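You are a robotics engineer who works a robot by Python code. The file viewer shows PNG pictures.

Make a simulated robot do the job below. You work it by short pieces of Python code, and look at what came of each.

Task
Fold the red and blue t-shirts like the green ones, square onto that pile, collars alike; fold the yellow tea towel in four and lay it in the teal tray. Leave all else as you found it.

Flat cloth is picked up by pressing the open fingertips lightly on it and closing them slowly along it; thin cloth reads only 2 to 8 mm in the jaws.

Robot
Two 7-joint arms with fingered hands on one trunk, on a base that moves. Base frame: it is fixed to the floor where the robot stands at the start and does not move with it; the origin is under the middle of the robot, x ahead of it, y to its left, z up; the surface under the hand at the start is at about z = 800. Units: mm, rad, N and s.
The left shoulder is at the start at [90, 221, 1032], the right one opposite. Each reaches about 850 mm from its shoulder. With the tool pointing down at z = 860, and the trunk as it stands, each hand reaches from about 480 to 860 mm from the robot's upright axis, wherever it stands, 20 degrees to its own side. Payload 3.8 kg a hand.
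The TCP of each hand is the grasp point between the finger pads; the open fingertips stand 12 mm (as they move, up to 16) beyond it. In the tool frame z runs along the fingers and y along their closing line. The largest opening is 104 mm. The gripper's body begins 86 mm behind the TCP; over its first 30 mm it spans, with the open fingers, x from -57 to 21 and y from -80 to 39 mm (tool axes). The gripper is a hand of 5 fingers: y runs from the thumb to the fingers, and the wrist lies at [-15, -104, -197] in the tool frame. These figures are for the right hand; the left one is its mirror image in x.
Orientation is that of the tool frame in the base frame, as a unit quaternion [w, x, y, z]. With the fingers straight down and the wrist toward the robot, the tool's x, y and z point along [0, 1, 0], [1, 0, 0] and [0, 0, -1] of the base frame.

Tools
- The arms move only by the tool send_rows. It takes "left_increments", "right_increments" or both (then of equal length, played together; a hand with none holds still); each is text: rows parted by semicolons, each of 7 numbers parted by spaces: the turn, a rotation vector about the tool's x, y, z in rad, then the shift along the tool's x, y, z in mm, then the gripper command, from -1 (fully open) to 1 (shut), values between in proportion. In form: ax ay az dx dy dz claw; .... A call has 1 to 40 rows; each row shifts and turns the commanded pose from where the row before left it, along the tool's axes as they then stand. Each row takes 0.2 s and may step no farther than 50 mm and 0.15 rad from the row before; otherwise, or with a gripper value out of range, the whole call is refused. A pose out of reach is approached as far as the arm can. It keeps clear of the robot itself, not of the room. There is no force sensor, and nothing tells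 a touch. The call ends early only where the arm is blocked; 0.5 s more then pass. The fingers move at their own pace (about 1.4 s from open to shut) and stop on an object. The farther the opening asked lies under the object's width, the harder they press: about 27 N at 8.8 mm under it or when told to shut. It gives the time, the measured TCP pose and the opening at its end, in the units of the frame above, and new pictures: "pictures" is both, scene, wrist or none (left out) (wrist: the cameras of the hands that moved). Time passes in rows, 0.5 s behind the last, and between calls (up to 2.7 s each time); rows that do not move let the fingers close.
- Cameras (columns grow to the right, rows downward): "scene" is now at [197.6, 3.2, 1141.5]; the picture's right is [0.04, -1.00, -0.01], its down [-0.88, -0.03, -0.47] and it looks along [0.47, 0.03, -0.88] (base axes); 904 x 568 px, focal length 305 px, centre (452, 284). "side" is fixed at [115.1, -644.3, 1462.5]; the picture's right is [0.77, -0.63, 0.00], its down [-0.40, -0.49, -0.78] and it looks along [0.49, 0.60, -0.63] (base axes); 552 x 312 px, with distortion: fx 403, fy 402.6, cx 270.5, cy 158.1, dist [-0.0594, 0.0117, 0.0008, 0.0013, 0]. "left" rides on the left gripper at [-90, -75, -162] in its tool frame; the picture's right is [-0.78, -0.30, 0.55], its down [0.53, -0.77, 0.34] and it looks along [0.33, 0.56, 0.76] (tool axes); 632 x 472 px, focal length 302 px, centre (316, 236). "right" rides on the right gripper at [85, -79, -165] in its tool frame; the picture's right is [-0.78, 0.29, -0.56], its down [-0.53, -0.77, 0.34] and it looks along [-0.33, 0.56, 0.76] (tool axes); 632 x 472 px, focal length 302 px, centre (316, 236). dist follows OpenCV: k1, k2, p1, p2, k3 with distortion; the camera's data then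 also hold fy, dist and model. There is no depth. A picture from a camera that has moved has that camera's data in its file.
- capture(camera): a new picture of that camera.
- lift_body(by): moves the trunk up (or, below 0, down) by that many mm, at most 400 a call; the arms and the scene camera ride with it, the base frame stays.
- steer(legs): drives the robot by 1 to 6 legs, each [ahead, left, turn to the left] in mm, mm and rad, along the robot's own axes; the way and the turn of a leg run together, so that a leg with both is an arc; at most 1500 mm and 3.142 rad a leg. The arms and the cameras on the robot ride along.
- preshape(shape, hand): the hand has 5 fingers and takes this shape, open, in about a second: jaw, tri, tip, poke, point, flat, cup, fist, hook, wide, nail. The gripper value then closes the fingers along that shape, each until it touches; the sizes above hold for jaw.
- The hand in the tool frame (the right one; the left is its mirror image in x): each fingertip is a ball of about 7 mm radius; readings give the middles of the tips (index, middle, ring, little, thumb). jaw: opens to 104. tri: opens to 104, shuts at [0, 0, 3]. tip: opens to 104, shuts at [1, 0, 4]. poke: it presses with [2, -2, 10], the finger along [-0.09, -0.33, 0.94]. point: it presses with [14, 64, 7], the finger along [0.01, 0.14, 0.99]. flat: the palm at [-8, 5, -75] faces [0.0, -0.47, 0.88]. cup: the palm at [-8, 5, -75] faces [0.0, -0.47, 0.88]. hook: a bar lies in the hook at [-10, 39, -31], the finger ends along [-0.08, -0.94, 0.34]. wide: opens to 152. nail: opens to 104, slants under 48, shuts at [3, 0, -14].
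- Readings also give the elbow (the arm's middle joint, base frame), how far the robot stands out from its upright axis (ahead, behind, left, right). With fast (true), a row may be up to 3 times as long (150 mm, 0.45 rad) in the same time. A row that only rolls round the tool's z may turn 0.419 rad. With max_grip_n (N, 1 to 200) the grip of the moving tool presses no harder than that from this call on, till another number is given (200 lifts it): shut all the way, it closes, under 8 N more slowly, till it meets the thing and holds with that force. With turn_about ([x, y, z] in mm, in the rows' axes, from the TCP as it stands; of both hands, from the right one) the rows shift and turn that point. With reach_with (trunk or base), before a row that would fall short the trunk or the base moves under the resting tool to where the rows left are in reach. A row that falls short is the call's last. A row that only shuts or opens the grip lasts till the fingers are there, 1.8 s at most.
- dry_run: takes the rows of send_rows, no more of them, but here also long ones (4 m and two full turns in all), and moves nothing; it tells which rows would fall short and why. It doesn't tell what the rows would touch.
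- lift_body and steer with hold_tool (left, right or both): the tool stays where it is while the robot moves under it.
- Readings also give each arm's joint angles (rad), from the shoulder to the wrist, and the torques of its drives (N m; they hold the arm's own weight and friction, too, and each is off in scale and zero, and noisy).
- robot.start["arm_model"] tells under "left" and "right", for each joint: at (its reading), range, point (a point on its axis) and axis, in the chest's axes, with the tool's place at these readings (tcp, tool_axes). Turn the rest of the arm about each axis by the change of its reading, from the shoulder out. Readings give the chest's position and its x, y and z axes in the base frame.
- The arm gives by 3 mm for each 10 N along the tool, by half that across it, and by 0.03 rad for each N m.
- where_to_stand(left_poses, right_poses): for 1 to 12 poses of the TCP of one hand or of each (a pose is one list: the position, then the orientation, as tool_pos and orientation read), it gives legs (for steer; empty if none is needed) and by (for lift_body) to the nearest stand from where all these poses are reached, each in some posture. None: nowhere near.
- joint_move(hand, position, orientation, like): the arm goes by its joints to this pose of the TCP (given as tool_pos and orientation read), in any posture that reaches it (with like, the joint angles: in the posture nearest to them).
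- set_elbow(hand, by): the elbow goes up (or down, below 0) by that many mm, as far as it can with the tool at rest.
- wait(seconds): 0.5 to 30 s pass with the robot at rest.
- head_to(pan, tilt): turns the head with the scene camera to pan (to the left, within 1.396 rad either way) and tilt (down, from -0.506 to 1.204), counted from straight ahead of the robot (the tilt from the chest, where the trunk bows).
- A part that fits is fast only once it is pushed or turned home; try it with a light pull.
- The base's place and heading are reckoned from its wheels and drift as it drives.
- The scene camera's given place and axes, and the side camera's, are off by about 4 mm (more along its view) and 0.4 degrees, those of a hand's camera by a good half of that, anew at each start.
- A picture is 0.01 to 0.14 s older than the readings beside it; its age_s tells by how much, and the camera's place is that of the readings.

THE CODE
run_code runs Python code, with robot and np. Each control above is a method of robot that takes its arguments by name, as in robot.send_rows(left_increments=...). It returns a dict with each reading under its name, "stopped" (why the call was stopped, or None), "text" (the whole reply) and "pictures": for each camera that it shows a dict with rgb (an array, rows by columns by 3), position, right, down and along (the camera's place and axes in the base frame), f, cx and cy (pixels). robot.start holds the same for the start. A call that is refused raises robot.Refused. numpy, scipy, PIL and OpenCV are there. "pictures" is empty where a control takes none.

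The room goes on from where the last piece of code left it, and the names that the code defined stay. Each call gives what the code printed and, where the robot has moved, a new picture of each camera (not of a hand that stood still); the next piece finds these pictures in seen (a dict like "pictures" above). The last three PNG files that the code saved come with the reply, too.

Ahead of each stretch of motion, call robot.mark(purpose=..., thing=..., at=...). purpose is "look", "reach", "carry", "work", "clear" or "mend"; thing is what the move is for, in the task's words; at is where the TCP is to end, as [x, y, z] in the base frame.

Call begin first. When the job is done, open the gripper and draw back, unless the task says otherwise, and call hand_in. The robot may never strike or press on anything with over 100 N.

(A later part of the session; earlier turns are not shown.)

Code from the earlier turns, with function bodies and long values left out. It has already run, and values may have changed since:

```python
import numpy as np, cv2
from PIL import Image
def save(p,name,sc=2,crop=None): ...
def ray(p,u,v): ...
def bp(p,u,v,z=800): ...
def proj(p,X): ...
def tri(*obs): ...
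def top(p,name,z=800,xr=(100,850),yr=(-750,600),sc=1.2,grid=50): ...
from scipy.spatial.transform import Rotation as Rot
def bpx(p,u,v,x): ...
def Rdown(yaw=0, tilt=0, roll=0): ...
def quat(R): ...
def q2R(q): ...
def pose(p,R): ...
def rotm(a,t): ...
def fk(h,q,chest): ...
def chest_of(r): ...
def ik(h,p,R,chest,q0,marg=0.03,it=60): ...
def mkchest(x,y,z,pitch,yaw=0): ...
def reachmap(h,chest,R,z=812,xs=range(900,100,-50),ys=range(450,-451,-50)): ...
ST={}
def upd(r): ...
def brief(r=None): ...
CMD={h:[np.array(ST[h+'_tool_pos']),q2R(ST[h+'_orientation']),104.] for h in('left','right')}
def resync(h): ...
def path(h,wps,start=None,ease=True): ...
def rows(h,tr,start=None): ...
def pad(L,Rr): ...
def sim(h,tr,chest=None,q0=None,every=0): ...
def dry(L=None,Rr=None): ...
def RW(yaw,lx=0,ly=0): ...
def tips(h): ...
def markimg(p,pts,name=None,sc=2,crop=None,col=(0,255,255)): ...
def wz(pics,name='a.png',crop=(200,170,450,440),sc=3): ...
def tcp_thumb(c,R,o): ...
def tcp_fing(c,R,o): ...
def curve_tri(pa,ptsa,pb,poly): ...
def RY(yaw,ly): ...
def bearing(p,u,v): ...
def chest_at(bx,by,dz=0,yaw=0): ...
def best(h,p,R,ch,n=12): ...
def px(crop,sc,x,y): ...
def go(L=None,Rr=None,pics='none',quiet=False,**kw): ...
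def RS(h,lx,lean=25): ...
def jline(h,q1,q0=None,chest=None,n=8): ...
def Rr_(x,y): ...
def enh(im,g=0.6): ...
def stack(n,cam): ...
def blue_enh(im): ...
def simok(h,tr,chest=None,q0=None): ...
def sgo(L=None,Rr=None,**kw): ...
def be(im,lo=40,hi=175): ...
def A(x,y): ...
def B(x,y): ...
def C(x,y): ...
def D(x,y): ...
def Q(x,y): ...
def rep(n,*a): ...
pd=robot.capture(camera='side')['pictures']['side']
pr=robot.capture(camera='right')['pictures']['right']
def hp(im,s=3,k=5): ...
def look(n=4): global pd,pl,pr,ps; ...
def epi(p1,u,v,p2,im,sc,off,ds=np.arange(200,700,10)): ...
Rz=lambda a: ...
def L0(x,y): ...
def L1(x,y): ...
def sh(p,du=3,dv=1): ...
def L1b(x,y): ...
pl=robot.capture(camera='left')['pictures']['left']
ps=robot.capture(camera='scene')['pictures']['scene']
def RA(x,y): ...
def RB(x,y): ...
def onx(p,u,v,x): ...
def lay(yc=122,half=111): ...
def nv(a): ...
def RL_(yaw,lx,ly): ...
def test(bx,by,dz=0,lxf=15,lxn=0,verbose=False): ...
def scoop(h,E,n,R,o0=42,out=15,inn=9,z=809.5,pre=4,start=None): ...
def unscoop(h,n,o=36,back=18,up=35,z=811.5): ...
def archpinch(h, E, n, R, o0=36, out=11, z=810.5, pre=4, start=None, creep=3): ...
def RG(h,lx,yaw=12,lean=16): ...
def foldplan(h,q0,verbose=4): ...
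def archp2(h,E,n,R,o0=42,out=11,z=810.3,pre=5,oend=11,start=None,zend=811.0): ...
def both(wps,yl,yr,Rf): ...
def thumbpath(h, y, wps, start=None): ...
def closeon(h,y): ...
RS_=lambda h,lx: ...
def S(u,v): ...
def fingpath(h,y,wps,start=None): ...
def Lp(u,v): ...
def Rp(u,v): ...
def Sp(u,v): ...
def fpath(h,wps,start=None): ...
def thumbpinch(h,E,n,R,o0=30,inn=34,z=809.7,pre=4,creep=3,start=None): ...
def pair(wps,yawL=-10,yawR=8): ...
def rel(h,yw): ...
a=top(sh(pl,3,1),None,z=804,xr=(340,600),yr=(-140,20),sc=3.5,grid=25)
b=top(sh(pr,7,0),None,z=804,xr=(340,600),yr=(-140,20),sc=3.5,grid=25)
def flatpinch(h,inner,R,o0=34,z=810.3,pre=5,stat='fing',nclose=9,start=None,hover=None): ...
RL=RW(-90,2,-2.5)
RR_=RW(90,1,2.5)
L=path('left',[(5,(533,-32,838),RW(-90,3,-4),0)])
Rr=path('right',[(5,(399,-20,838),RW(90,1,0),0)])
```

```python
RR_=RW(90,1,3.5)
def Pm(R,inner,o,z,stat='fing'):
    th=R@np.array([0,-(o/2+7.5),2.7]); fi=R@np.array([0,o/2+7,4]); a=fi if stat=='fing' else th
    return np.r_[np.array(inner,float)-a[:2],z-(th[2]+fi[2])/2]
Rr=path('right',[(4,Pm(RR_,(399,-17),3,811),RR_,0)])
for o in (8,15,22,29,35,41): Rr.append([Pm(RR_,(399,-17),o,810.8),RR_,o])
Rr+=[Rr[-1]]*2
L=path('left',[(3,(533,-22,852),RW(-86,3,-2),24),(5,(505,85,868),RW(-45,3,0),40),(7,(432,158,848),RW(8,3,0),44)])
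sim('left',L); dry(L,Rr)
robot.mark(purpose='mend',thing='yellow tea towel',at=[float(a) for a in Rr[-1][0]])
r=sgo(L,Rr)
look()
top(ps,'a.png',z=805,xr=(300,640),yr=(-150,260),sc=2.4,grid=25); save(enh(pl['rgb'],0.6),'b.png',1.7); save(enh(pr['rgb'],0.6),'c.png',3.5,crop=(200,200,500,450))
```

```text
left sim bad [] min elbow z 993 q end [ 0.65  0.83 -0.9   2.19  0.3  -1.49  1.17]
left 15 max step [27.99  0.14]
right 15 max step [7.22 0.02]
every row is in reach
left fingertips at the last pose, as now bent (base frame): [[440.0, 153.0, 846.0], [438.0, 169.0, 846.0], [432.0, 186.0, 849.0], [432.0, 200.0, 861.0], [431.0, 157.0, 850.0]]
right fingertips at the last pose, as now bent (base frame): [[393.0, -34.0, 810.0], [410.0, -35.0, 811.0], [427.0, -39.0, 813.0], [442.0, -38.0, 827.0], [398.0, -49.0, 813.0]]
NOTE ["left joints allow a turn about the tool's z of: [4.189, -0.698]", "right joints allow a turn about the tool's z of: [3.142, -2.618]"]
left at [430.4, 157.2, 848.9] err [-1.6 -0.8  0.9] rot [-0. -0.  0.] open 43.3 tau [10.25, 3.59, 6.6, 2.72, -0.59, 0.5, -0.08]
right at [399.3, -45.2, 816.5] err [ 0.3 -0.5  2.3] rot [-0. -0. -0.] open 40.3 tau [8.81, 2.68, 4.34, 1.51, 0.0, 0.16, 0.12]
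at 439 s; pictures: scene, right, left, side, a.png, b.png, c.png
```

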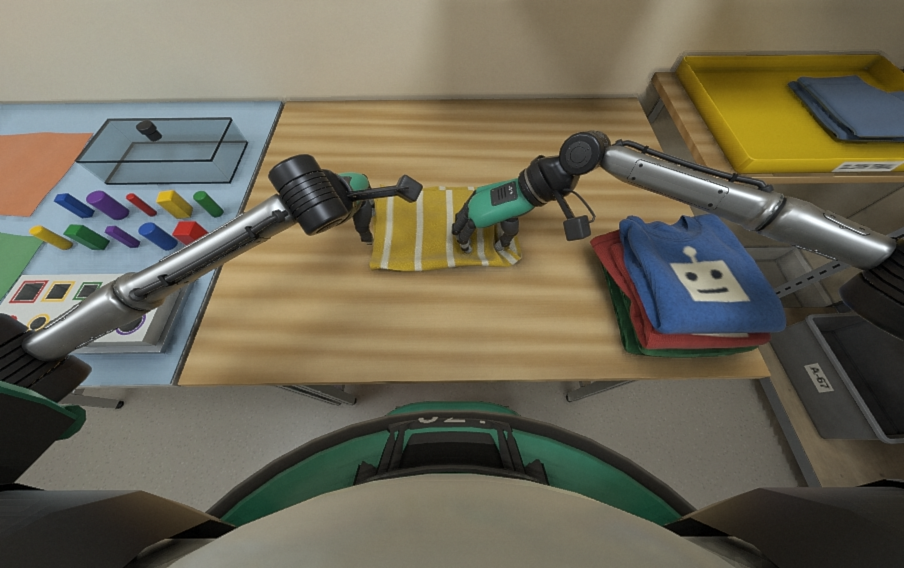

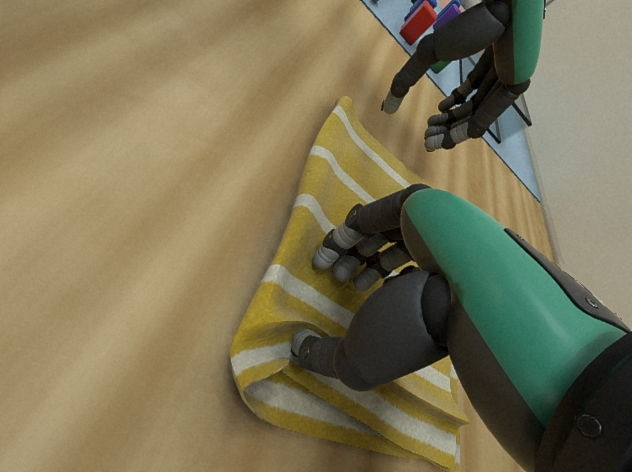

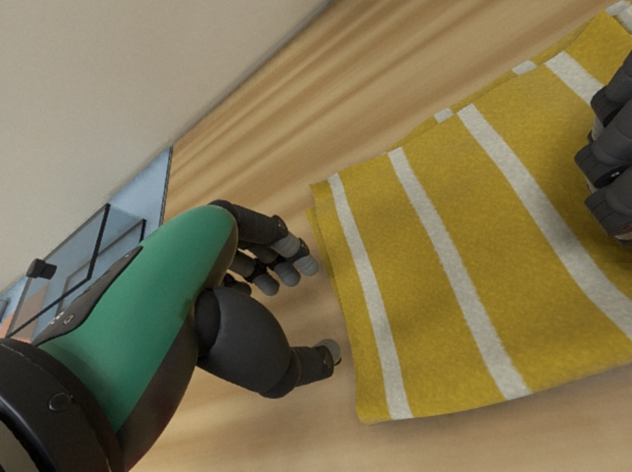

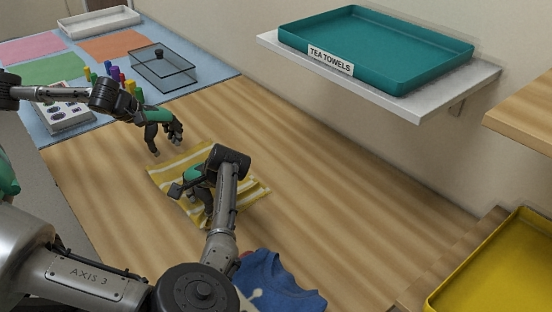

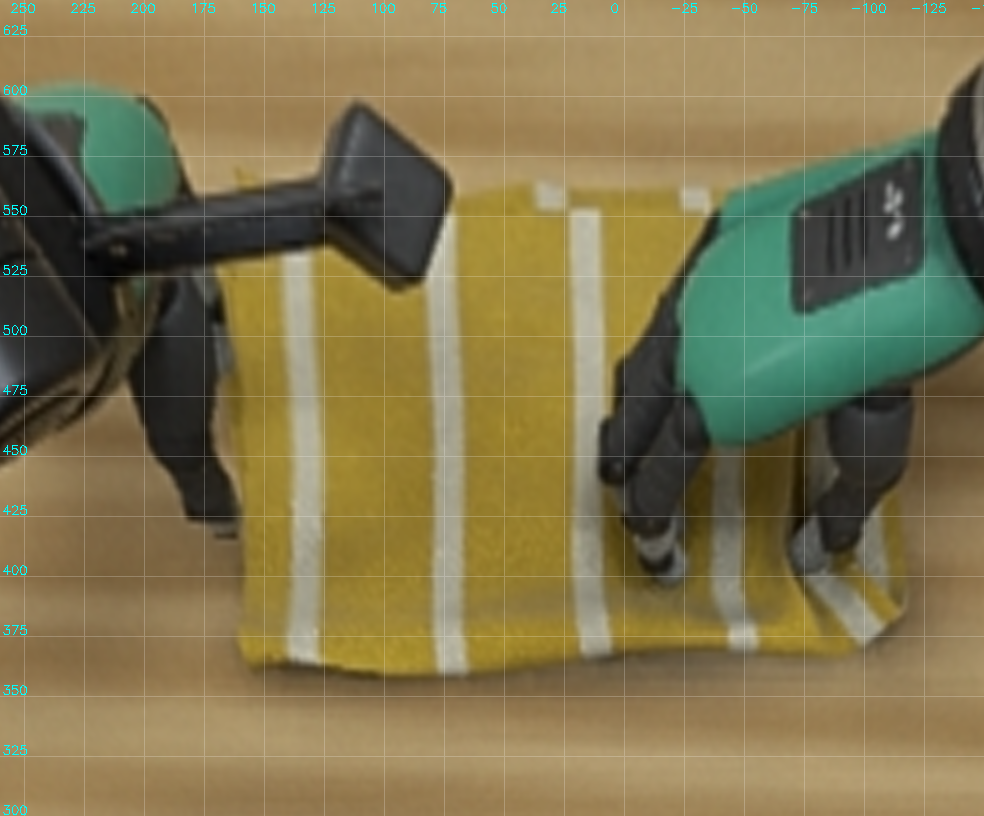

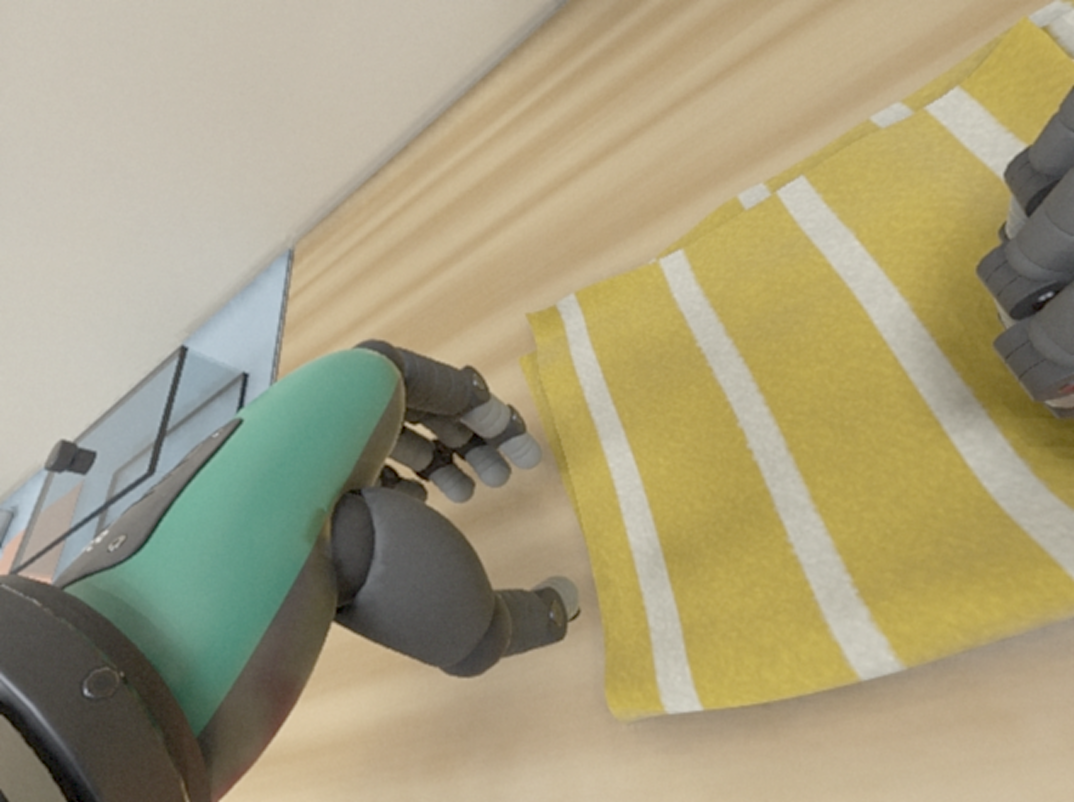

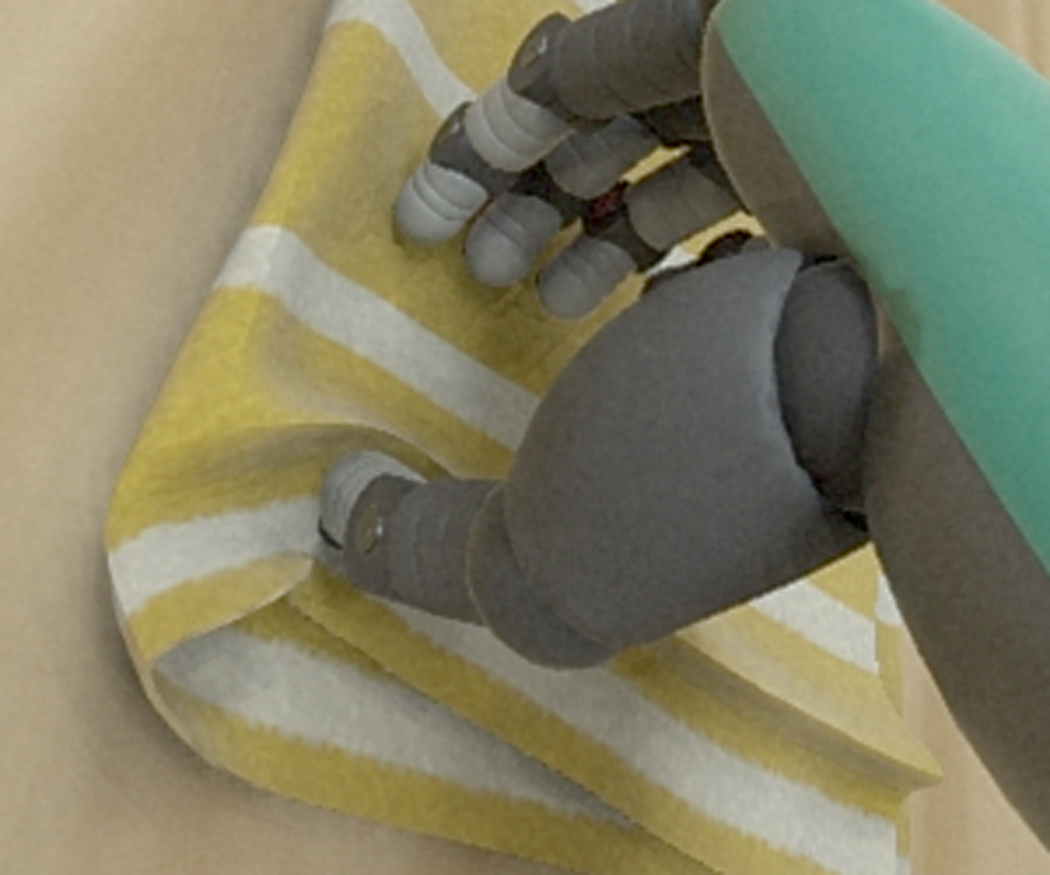

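```python
RL=RW(8,1.5,0)
pL=Pm(RL,(461,130),44,810.3)
L=path('left',[(5,pL,RL,44)]); L+=[L[-1]]*8
p0=CMD['right'][0]
Rr=[list(CMD['right'])]*3+path('right',[(2,p0+[0,0,1.0],None,41),(7,p0+[0,-22,1.0],None,41)])
robot.mark(purpose='mend',thing='yellow tea towel',at=[float(a) for a in Rr[-1][0]])
r=sgo(L,Rr)
look(); print(tips('left').round(1),tips('right').round(1))
top(ps,'a.png',z=805,xr=(300,640),yr=(-180,230),sc=2.4,grid=25); save(enh(pl['rgb'],0.6),'b.png',1.7); save(enh(pr['rgb'],0.6),'c.png',3.5,crop=(200,200,500,470))
```

```text
NOTE ["left joints allow a turn about the tool's z of: [4.189, -0.698]", "right joints allow a turn about the tool's z of: [3.142, -2.618]"]
left at [431.4, 124.9, 817.2] err [-0.8 -1.1  3.5] rot [-0.  0.  0.] open 42.2 tau [8.32, 3.5, 4.51, 1.67, -0.28, 0.21, -0.01]
right at [399.0, -66.1, 816.6] err [0.  0.6 1.4] rot [ 0.   -0.01 -0.  ] open 40.3 tau [9.62, 3.94, 4.95, 0.98, -0.19, -0.23, 0.12]
[[460.9 122.9 814.2]
 [458.5 140.2 814.2]
 [457.7 156.7 817.3]
 [457.4 172.6 829.3]
 [402.4 120.  813.1]] [[394.1 -38.3 813.5]
 [409.9 -38.  814. ]
 [426.2 -38.3 818.4]
 [440.8 -36.6 830.9]
 [398.9 -92.7 811.8]]
at 442 s; pictures: scene, right, left, side, a.png, b.png, c.png
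```

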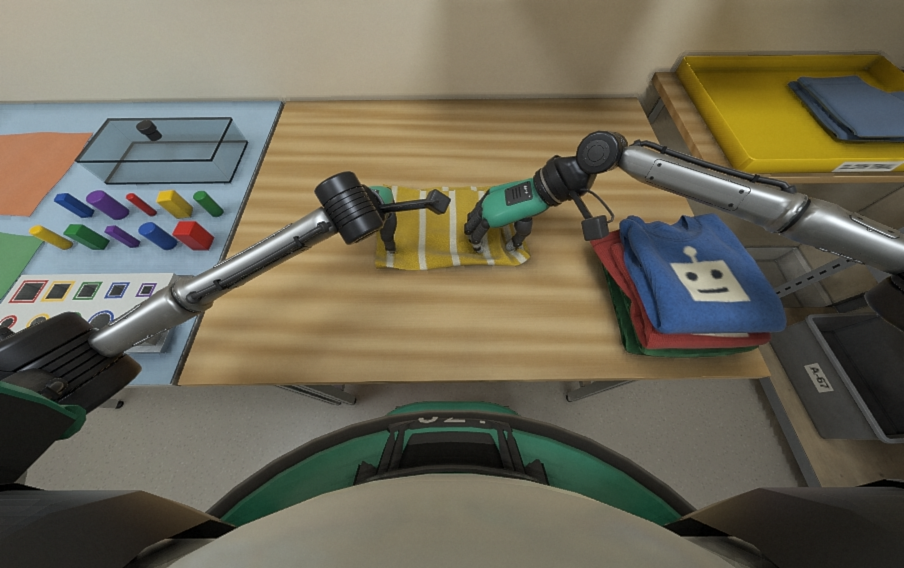

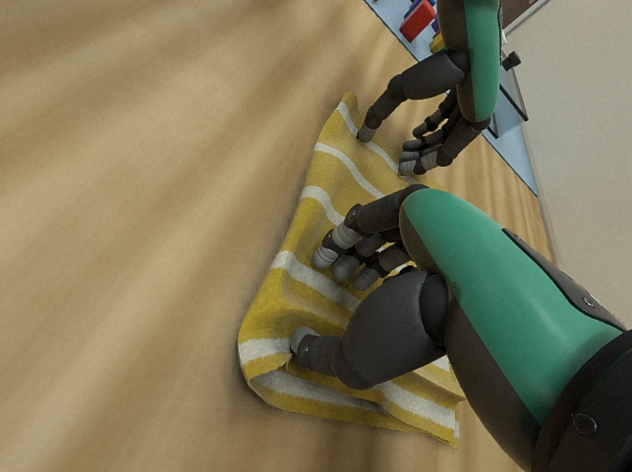

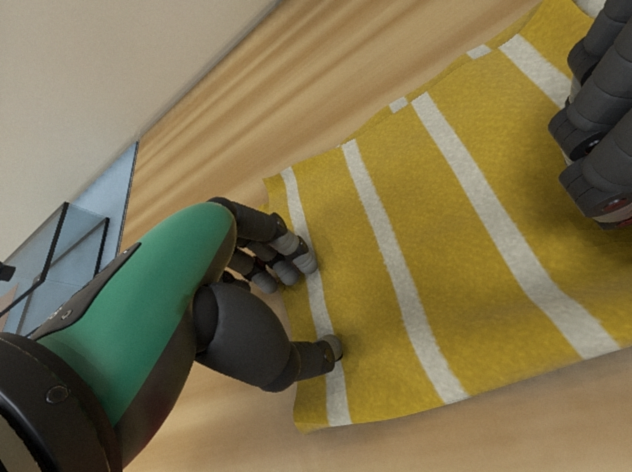

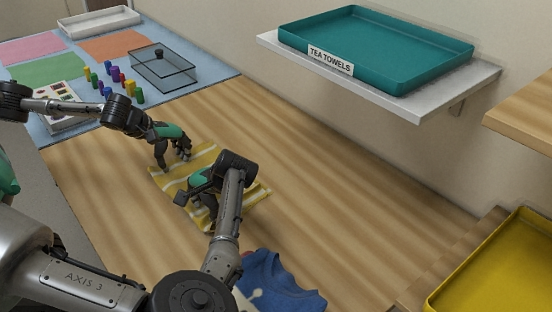

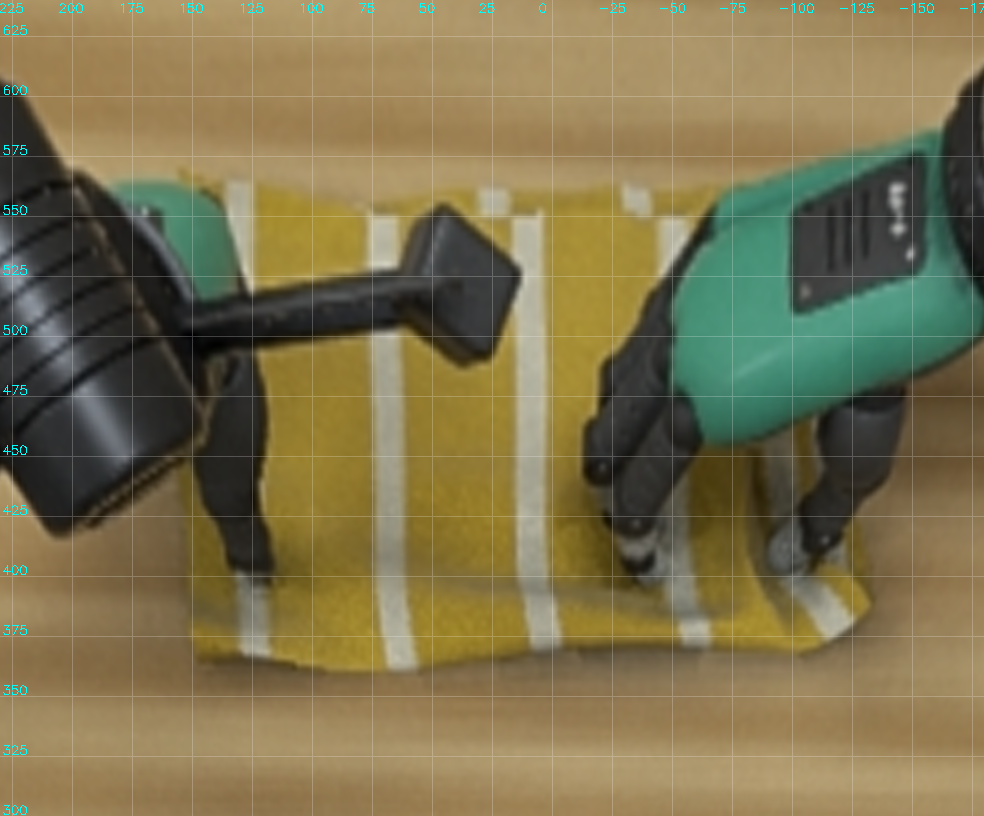

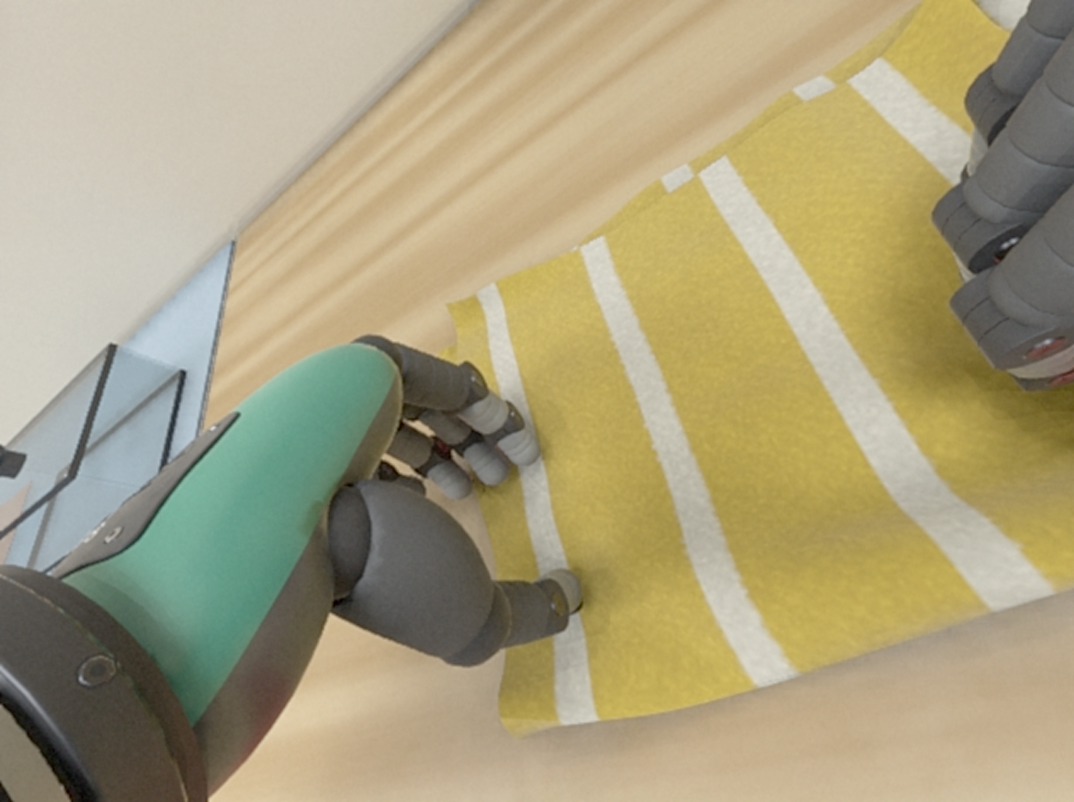

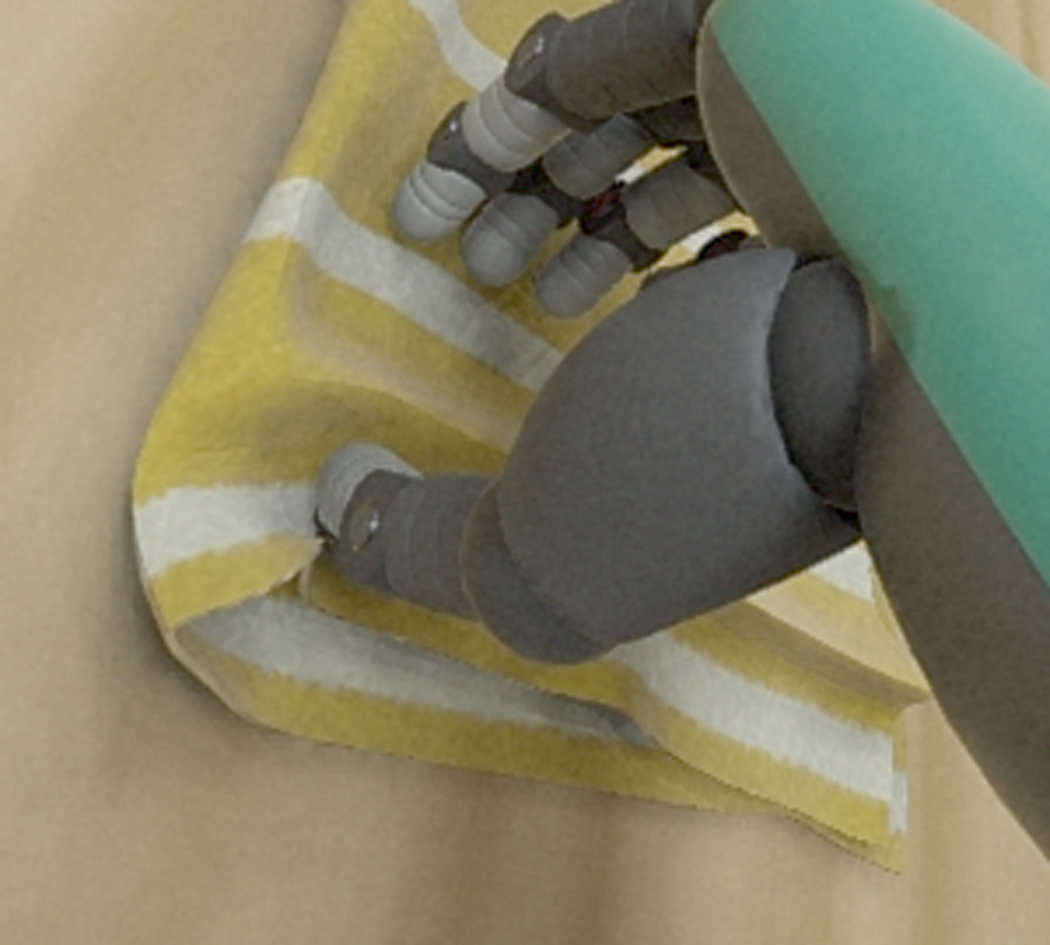

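```python
p0=CMD['right'][0]
Rr=path('right',[(2,p0+[0,-3,6],None,41),(3,p0+[6,-10,30],RW(90,1,1),41)])
robot.mark(purpose='mend',thing='yellow tea towel',at=[float(a) for a in Rr[-1][0]])
r=sgo(None,Rr)
look()
top(ps,'a.png',z=805,xr=(300,640),yr=(-180,230),sc=2.4,grid=25); top(sh(pr,7,0),'b.png',z=804,xr=(340,600),yr=(-170,20),sc=3.5,grid=25); save(enh(pr['rgb'],0.6),'c.png',3.5,crop=(180,180,500,470))
```

```text
NOTE ["right joints allow a turn about the tool's z of: [3.142, -2.618]"]
right at [404.9, -77.7, 844.2] err [-0.1 -1.  -1. ] rot [ 0. -0. -0.] open 40.7 tau [11.28, 2.26, 6.87, 1.93, 0.5, 0.37, 0.13]
at 444 s; pictures: scene, right, side, a.png, b.png, c.png
```

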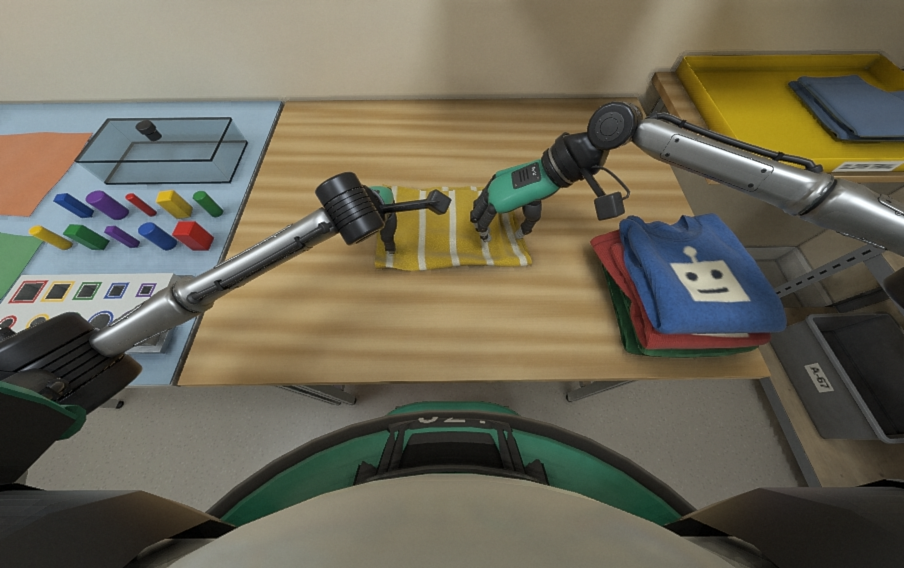

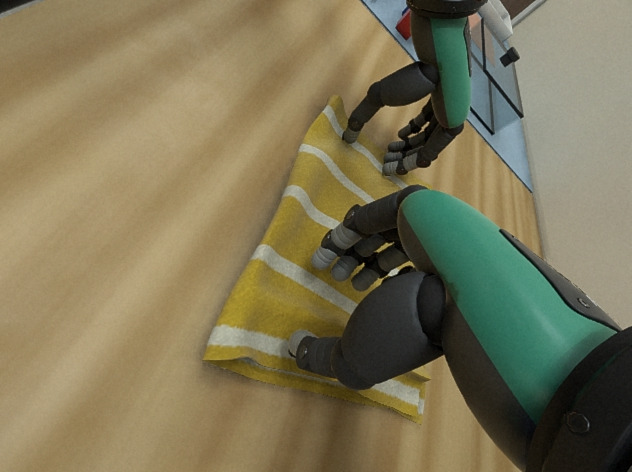

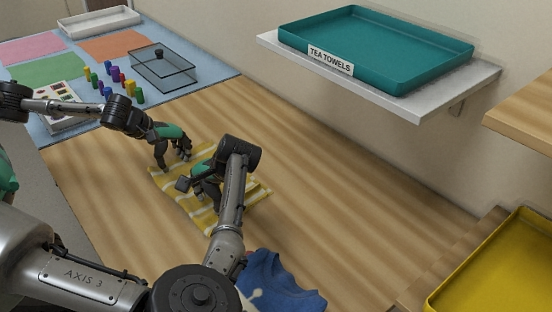

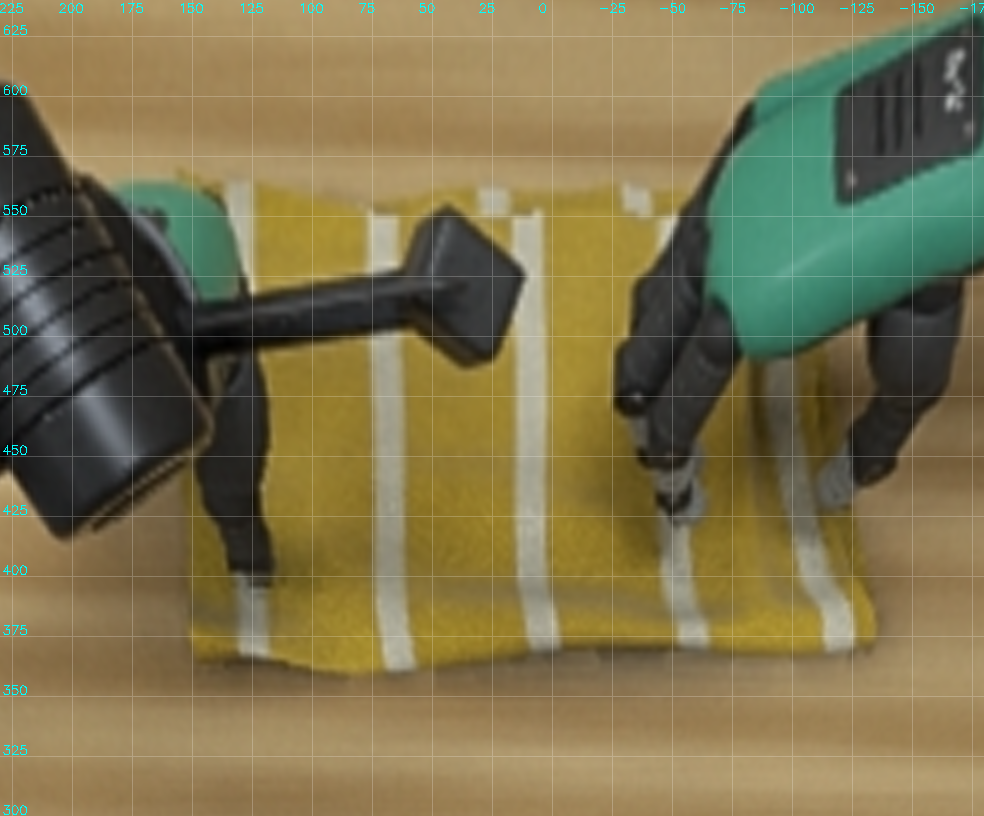

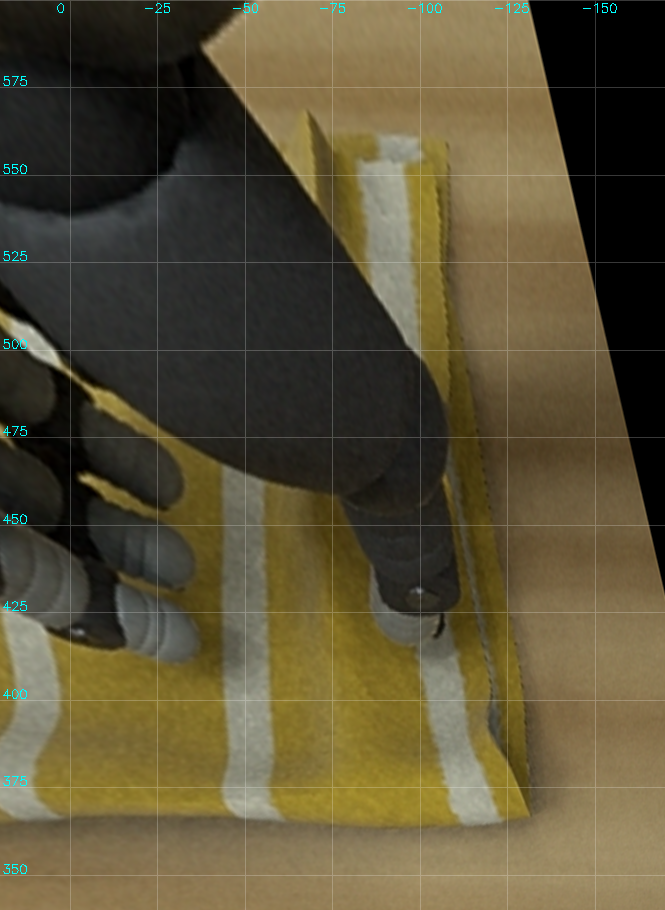

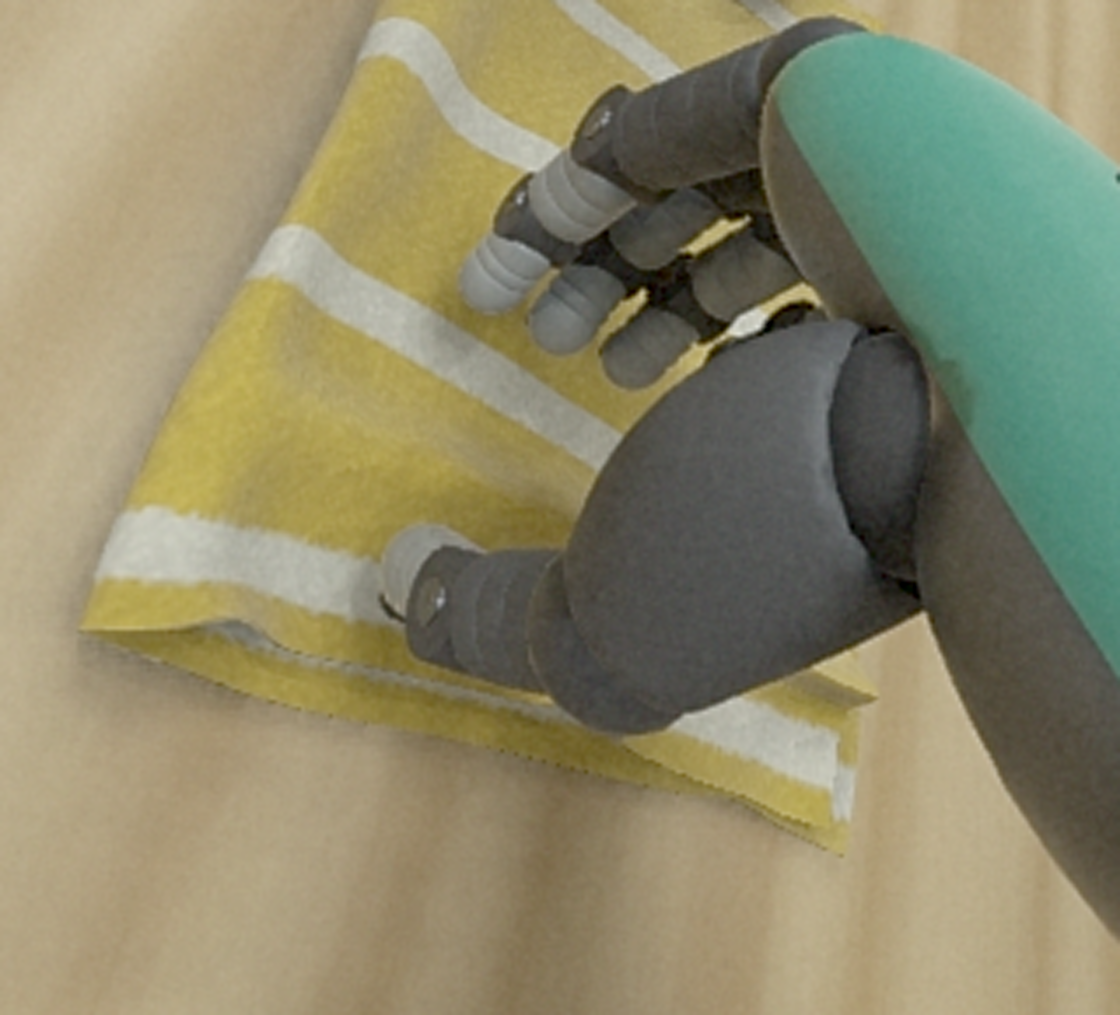

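```python
RR_=RW(90,1,0.8); pR=Pm(RR_,(440,-43),41,810.2)
Rr0=path('right',[(3,pR+[0,0,14],RR_,41),(3,pR,RR_,41)])
pL=CMD['left'][0]+[0,0,0.7]; RL=CMD['left'][1]
L0=path('left',[(6,pL,RL,44)])
c0=np.array([463,10,0.]); c1=np.array([383,2,0.])
def rigid(p,R,o,n,ang,c0,c1):
    out=[]
    for k in range(1,n+1):
        u=k/n; u=0.4*u+0.6*(3*u*u-2*u**3); Q=Rot.from_euler('z',ang*u,degrees=True).as_matrix()
        out.append([c0+(c1-c0)*u+Q@(p-c0),Q@R,o])
    return out
L=L0+rigid(pL,RL,44,22,-95,c0,c1); Rr=Rr0+rigid(pR,RR_,41,22,-95,c0,c1)
sim('left',L,every=5); sim('right',Rr,every=5); dry(L,Rr)
a,b=L[-1],Rr[-1]; print(a[0]+a[1]@np.array([-90,-75,-162]), b[0]+b[1]@np.array([85,-79,-165]))
```

```text
0 [432. 126. 814.] [ 0.64  0.7  -0.96  2.09  0.21 -1.49  1.18] elb [147. 403. 970.] wr [ 321.  126. 1008.]
5 [432. 126. 814.] [ 0.64  0.7  -0.96  2.09  0.21 -1.49  1.18] elb [147. 403. 970.] wr [ 322.  126. 1009.]
10 [452. 129. 814.] [ 0.69  0.79 -0.95  2.04  0.4  -1.25  0.91] elb [148. 423. 989.] wr [ 346.  160. 1009.]
15 [482. 113. 814.] [ 0.83  0.79 -1.    1.85  0.79 -0.98  0.34] elb [ 170.  423. 1009.] wr [ 400.  188. 1009.]
20 [502.  74. 814.] [ 0.98  0.65 -1.06  1.57  1.25 -0.96 -0.37] elb [ 211.  388. 1017.] wr [ 463.  178. 1009.]
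25 [503.  33. 814.] [ 1.06  0.47 -1.08  1.33  1.47 -1.1  -0.83] elb [ 241.  342. 1019.] wr [ 504.  143. 1009.]
left sim bad [] min elbow z 970 q end [ 1.08  0.43 -1.08  1.28  1.51 -1.14 -0.91]
0 [422. -74. 839.] [ 1.16  0.85 -1.29  1.75  1.69 -1.02 -0.87] elb [ 199. -410. 1067.] wr [ 433. -181. 1035.]
5 [440. -71. 814.] [ 1.14  0.78 -1.31  1.63  1.69 -1.   -0.94] elb [ 208. -395. 1056.] wr [ 451. -178. 1010.]
10 [405. -62. 814.] [ 1.11  0.91 -1.36  1.9   1.4  -0.82 -0.42] elb [ 183. -422. 1062.] wr [ 386. -169. 1010.]
15 [357. -38. 814.] [ 0.98  0.93 -1.36  2.2   0.7  -0.92  0.51] elb [ 164. -426. 1044.] wr [ 294. -126. 1010.]
20 [321.  -3. 814.] [ 0.83  0.7  -1.37  2.3   0.24 -1.41  1.12] elb [ 172. -376.  988.] wr [ 225.  -52. 1010.]
25 [307.  26. 814.] [ 0.76  0.44 -1.39  2.21  0.06 -1.78  1.41] elb [ 179. -309.  949.] wr [ 199.   15. 1010.]
right sim bad [] min elbow z 943 q end [ 0.74  0.38 -1.39  2.18  0.03 -1.86  1.46]
left 28 max step [9.32 0.1 ]
right 28 max step [18.22  0.1 ]
every row is in reach
left fingertips at the last pose, as now bent (base frame): [[496.0, -7.0, 811.0], [513.0, -6.0, 811.0], [530.0, -6.0, 815.0], [545.0, -7.0, 827.0], [499.0, 52.0, 811.0]]
right fingertips at the last pose, as now bent (base frame): [[332.0, 35.0, 809.0], [332.0, 18.0, 810.0], [330.0, 1.0, 813.0], [331.0, -13.0, 826.0], [276.0, 34.0, 810.0]]
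[407.77  96.98 974.68] [231.43 126.59 975.93]
at 444 s; pictures: scene, side
```

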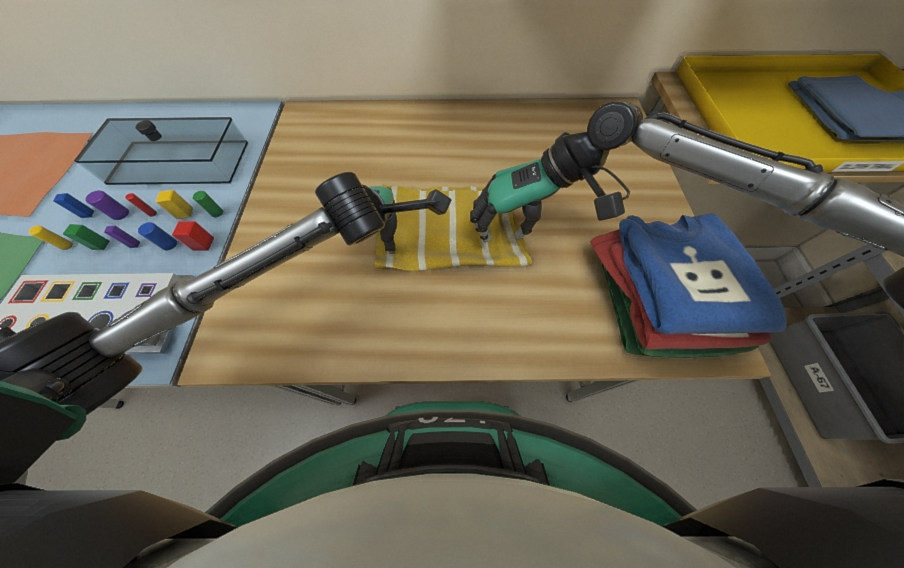

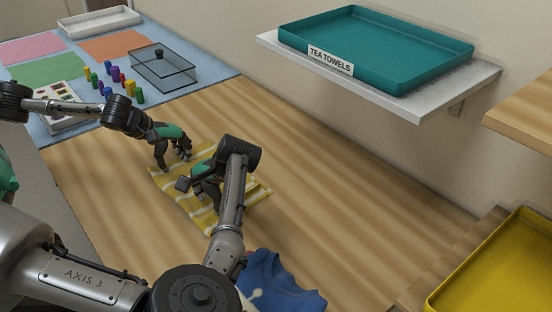

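```python
robot.mark(purpose='work',thing='yellow tea towel',at=[182,32,814])
r=upd(robot.steer(legs=[[-122,0,0.004]],hold_tool='both')); print(r['stopped'],ST['robot x, y, heading'],ST['left_tool_pos'],ST['right_tool_pos'],ST['right_elbow'])
resync('left');resync('right')
look()
top(ps,'a.png',z=803,xr=(140,640),yr=(-180,230),sc=2.0,grid=25)
RR_=RW(90,1,0.8); pR=Pm(RR_,(440,-43),41,810.2)
Rr0=path('right',[(3,pR+[0,0,14],RR_,41),(3,pR,RR_,41)])
RL=CMD['left'][1]; pL=CMD['left'][0].copy(); pL[2]=814.3
L0=path('left',[(6,pL,RL,44)])
def rigid2(p,R,o,n,ang,c0,c1):
    out=[]
    for k in range(1,n+1):
        t=k/n; a=min(1,t/0.85); a=0.4*a+0.6*(3*a*a-2*a**3); u=3*t*t-2*t**3; Q=Rot.from_euler('z',ang*a,degrees=True).as_matrix()
        out.append([c0+(c1-c0)*u+Q@(p-c0),Q@R,o])
    return out
c1=np.array([275,4,0.])
L=L0+rigid2(pL,RL,44,26,-95,c0,c1); Rr=Rr0+rigid2(pR,RR_,41,26,-95,c0,c1)
sim('left',L,every=5); sim('right',Rr,every=5); dry(L,Rr)
```

```text
None [-154.3, 12.4, -0.003] [432.3, 123.8, 817.8] [405.6, -77.4, 844.7] [130.8, -346.0, 1067.9]
0 [432. 124. 817.] [ 0.86  0.49 -0.93  1.62  0.31 -1.33  0.99] elb [ 84. 350. 982.] wr [ 322.  124. 1012.]
5 [432. 124. 814.] [ 0.86  0.49 -0.94  1.61  0.31 -1.33  0.99] elb [ 83. 350. 981.] wr [ 322.  124. 1009.]
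10 [447. 127. 814.] [ 0.89  0.55 -0.94  1.56  0.51 -1.13  0.68] elb [ 85. 365. 993.] wr [ 341.  158. 1009.]
15 [454. 113. 814.] [ 0.97  0.56 -0.97  1.42  0.92 -0.95  0.08] elb [  96.  368. 1009.] wr [ 372.  187. 1009.]
20 [443.  76. 814.] [ 1.04  0.46 -0.98  1.24  1.3  -1.01 -0.57] elb [ 117.  341. 1017.] wr [ 403.  179. 1009.]
25 [414.  36. 814.] [ 1.08  0.36 -1.    1.14  1.45 -1.16 -0.94] elb [ 130.  312. 1019.] wr [ 415.  146. 1009.]
30 [392.  25. 814.] [ 1.06  0.37 -1.01  1.2   1.46 -1.19 -0.97] elb [ 127.  315. 1015.] wr [ 402.  135. 1009.]
left sim bad [] min elbow z 981 q end [ 1.06  0.37 -1.01  1.21  1.46 -1.19 -0.96]
0 [422. -74. 839.] [ 1.27  0.51 -1.24  1.11  1.79 -1.17 -1.17] elb [ 140. -328. 1067.] wr [ 433. -182. 1034.]
5 [440. -71. 814.] [ 1.27  0.41 -1.25  0.91  1.8  -1.18 -1.28] elb [ 150. -299. 1062.] wr [ 451. -178. 1010.]
10 [400. -62. 814.] [ 1.21  0.63 -1.32  1.37  1.62 -0.92 -0.75] elb [ 118. -359. 1058.] wr [ 382. -168. 1010.]
15 [330. -37. 814.] [ 1.17  0.79 -1.43  1.87  0.94 -0.82  0.32] elb [  89. -397. 1059.] wr [ 268. -125. 1010.]
20 [264.  -1. 814.] [ 1.01  0.67 -1.41  2.12  0.39 -1.28  1.1 ] elb [  86. -369. 1017.] wr [ 168.  -51. 1010.]
25 [220.  28. 814.] [ 0.92  0.45 -1.44  2.13  0.19 -1.71  1.47] elb [  91. -311.  979.] wr [ 113.   16. 1010.]
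30 [198.  34. 814.] [ 0.88  0.39 -1.46  2.14  0.15 -1.83  1.56] elb [  88. -295.  968.] wr [  90.   32. 1010.]
right sim bad [] min elbow z 967 q end [ 0.88  0.39 -1.47  2.14  0.14 -1.83  1.56]
left 32 max step [10.25  0.1 ]
right 32 max step [17.92  0.1 ]
every row is in reach
left fingertips at the last pose, as now bent (base frame): [[387.0, -5.0, 811.0], [404.0, -4.0, 811.0], [421.0, -4.0, 815.0], [436.0, -5.0, 827.0], [390.0, 55.0, 809.0]]
right fingertips at the last pose, as now bent (base frame): [[224.0, 38.0, 810.0], [224.0, 21.0, 810.0], [222.0, 4.0, 814.0], [223.0, -10.0, 827.0], [168.0, 37.0, 810.0]]
at 447 s; pictures: scene, side, a.png
```

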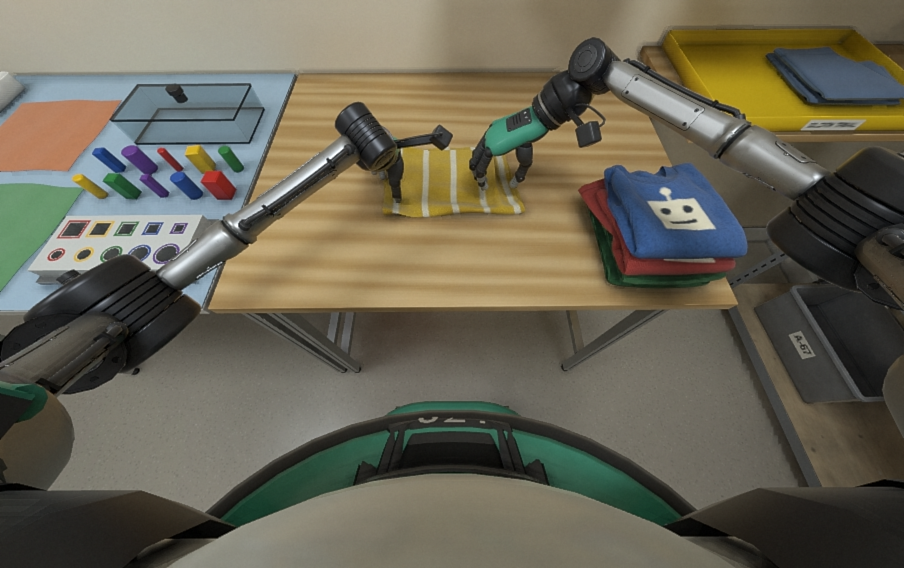

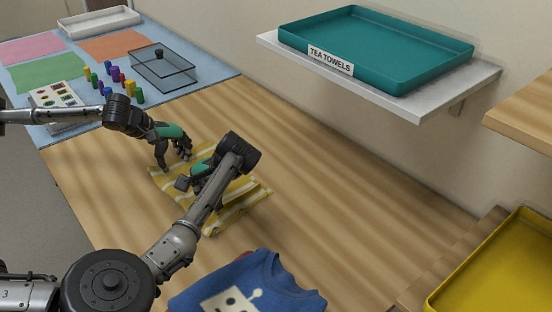

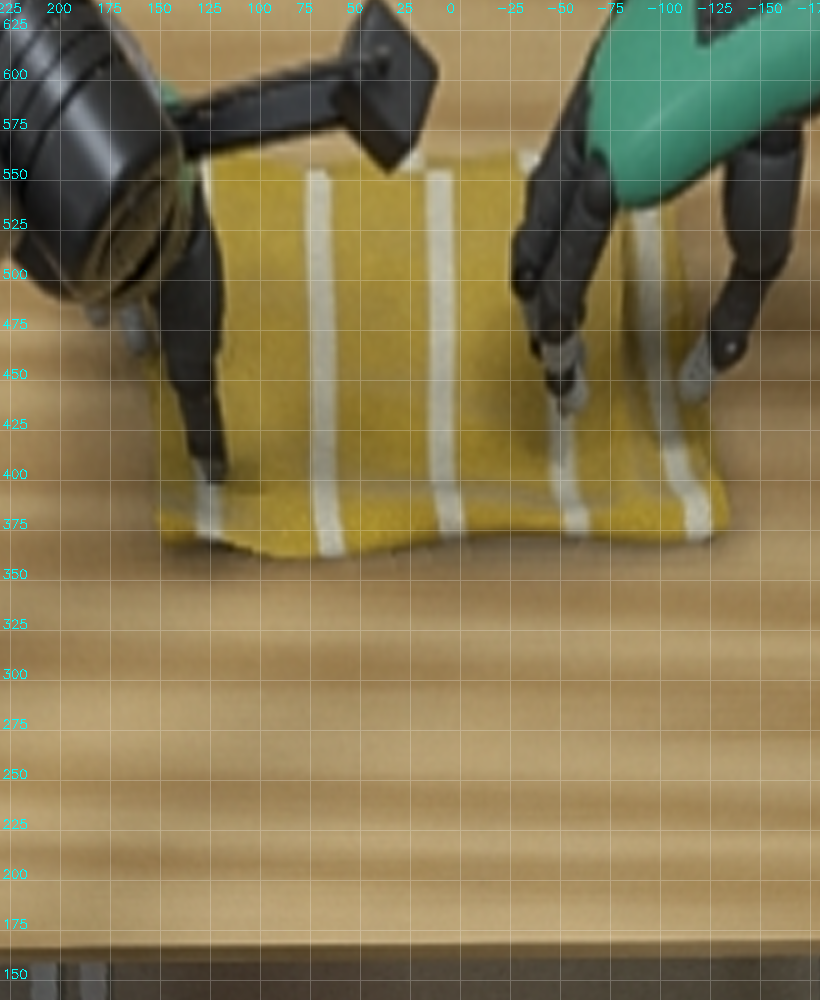

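```python
robot.mark(purpose='work',thing='yellow tea towel',at=[float(a) for a in Rr[-1][0]])
Lrest,Rrest=L[17:],Rr[17:]
r=sgo(L[:17],Rr[:17])
look()
top(ps,'a.png',z=803,xr=(140,640),yr=(-200,230),sc=2.0,grid=25); save(enh(pl['rgb'],0.6),'b.png',1.5); save(enh(pr['rgb'],0.6),'c.png',1.5)
```

```text
NOTE ["left joints allow a turn about the tool's z of: [1.047, -2.269]", "right joints allow a turn about the tool's z of: [1.571, -3.142]"]
left at [453.9, 108.4, 817.9] err [0.7 0.9 3.6] rot [-0.   -0.    0.01] open 43.7 tau [11.16, 1.86, 4.32, 1.43, 0.25, 0.45, -0.03]
right at [315.9, -30.3, 816.5] err [ 0.2 -0.2  2.9] rot [-0.   -0.01  0.  ] open 39.6 tau [9.1, 0.99, 4.69, 1.89, 0.11, 0.13, 0.15]
at 451 s; pictures: scene, right, left, side, a.png, b.png, c.png
```

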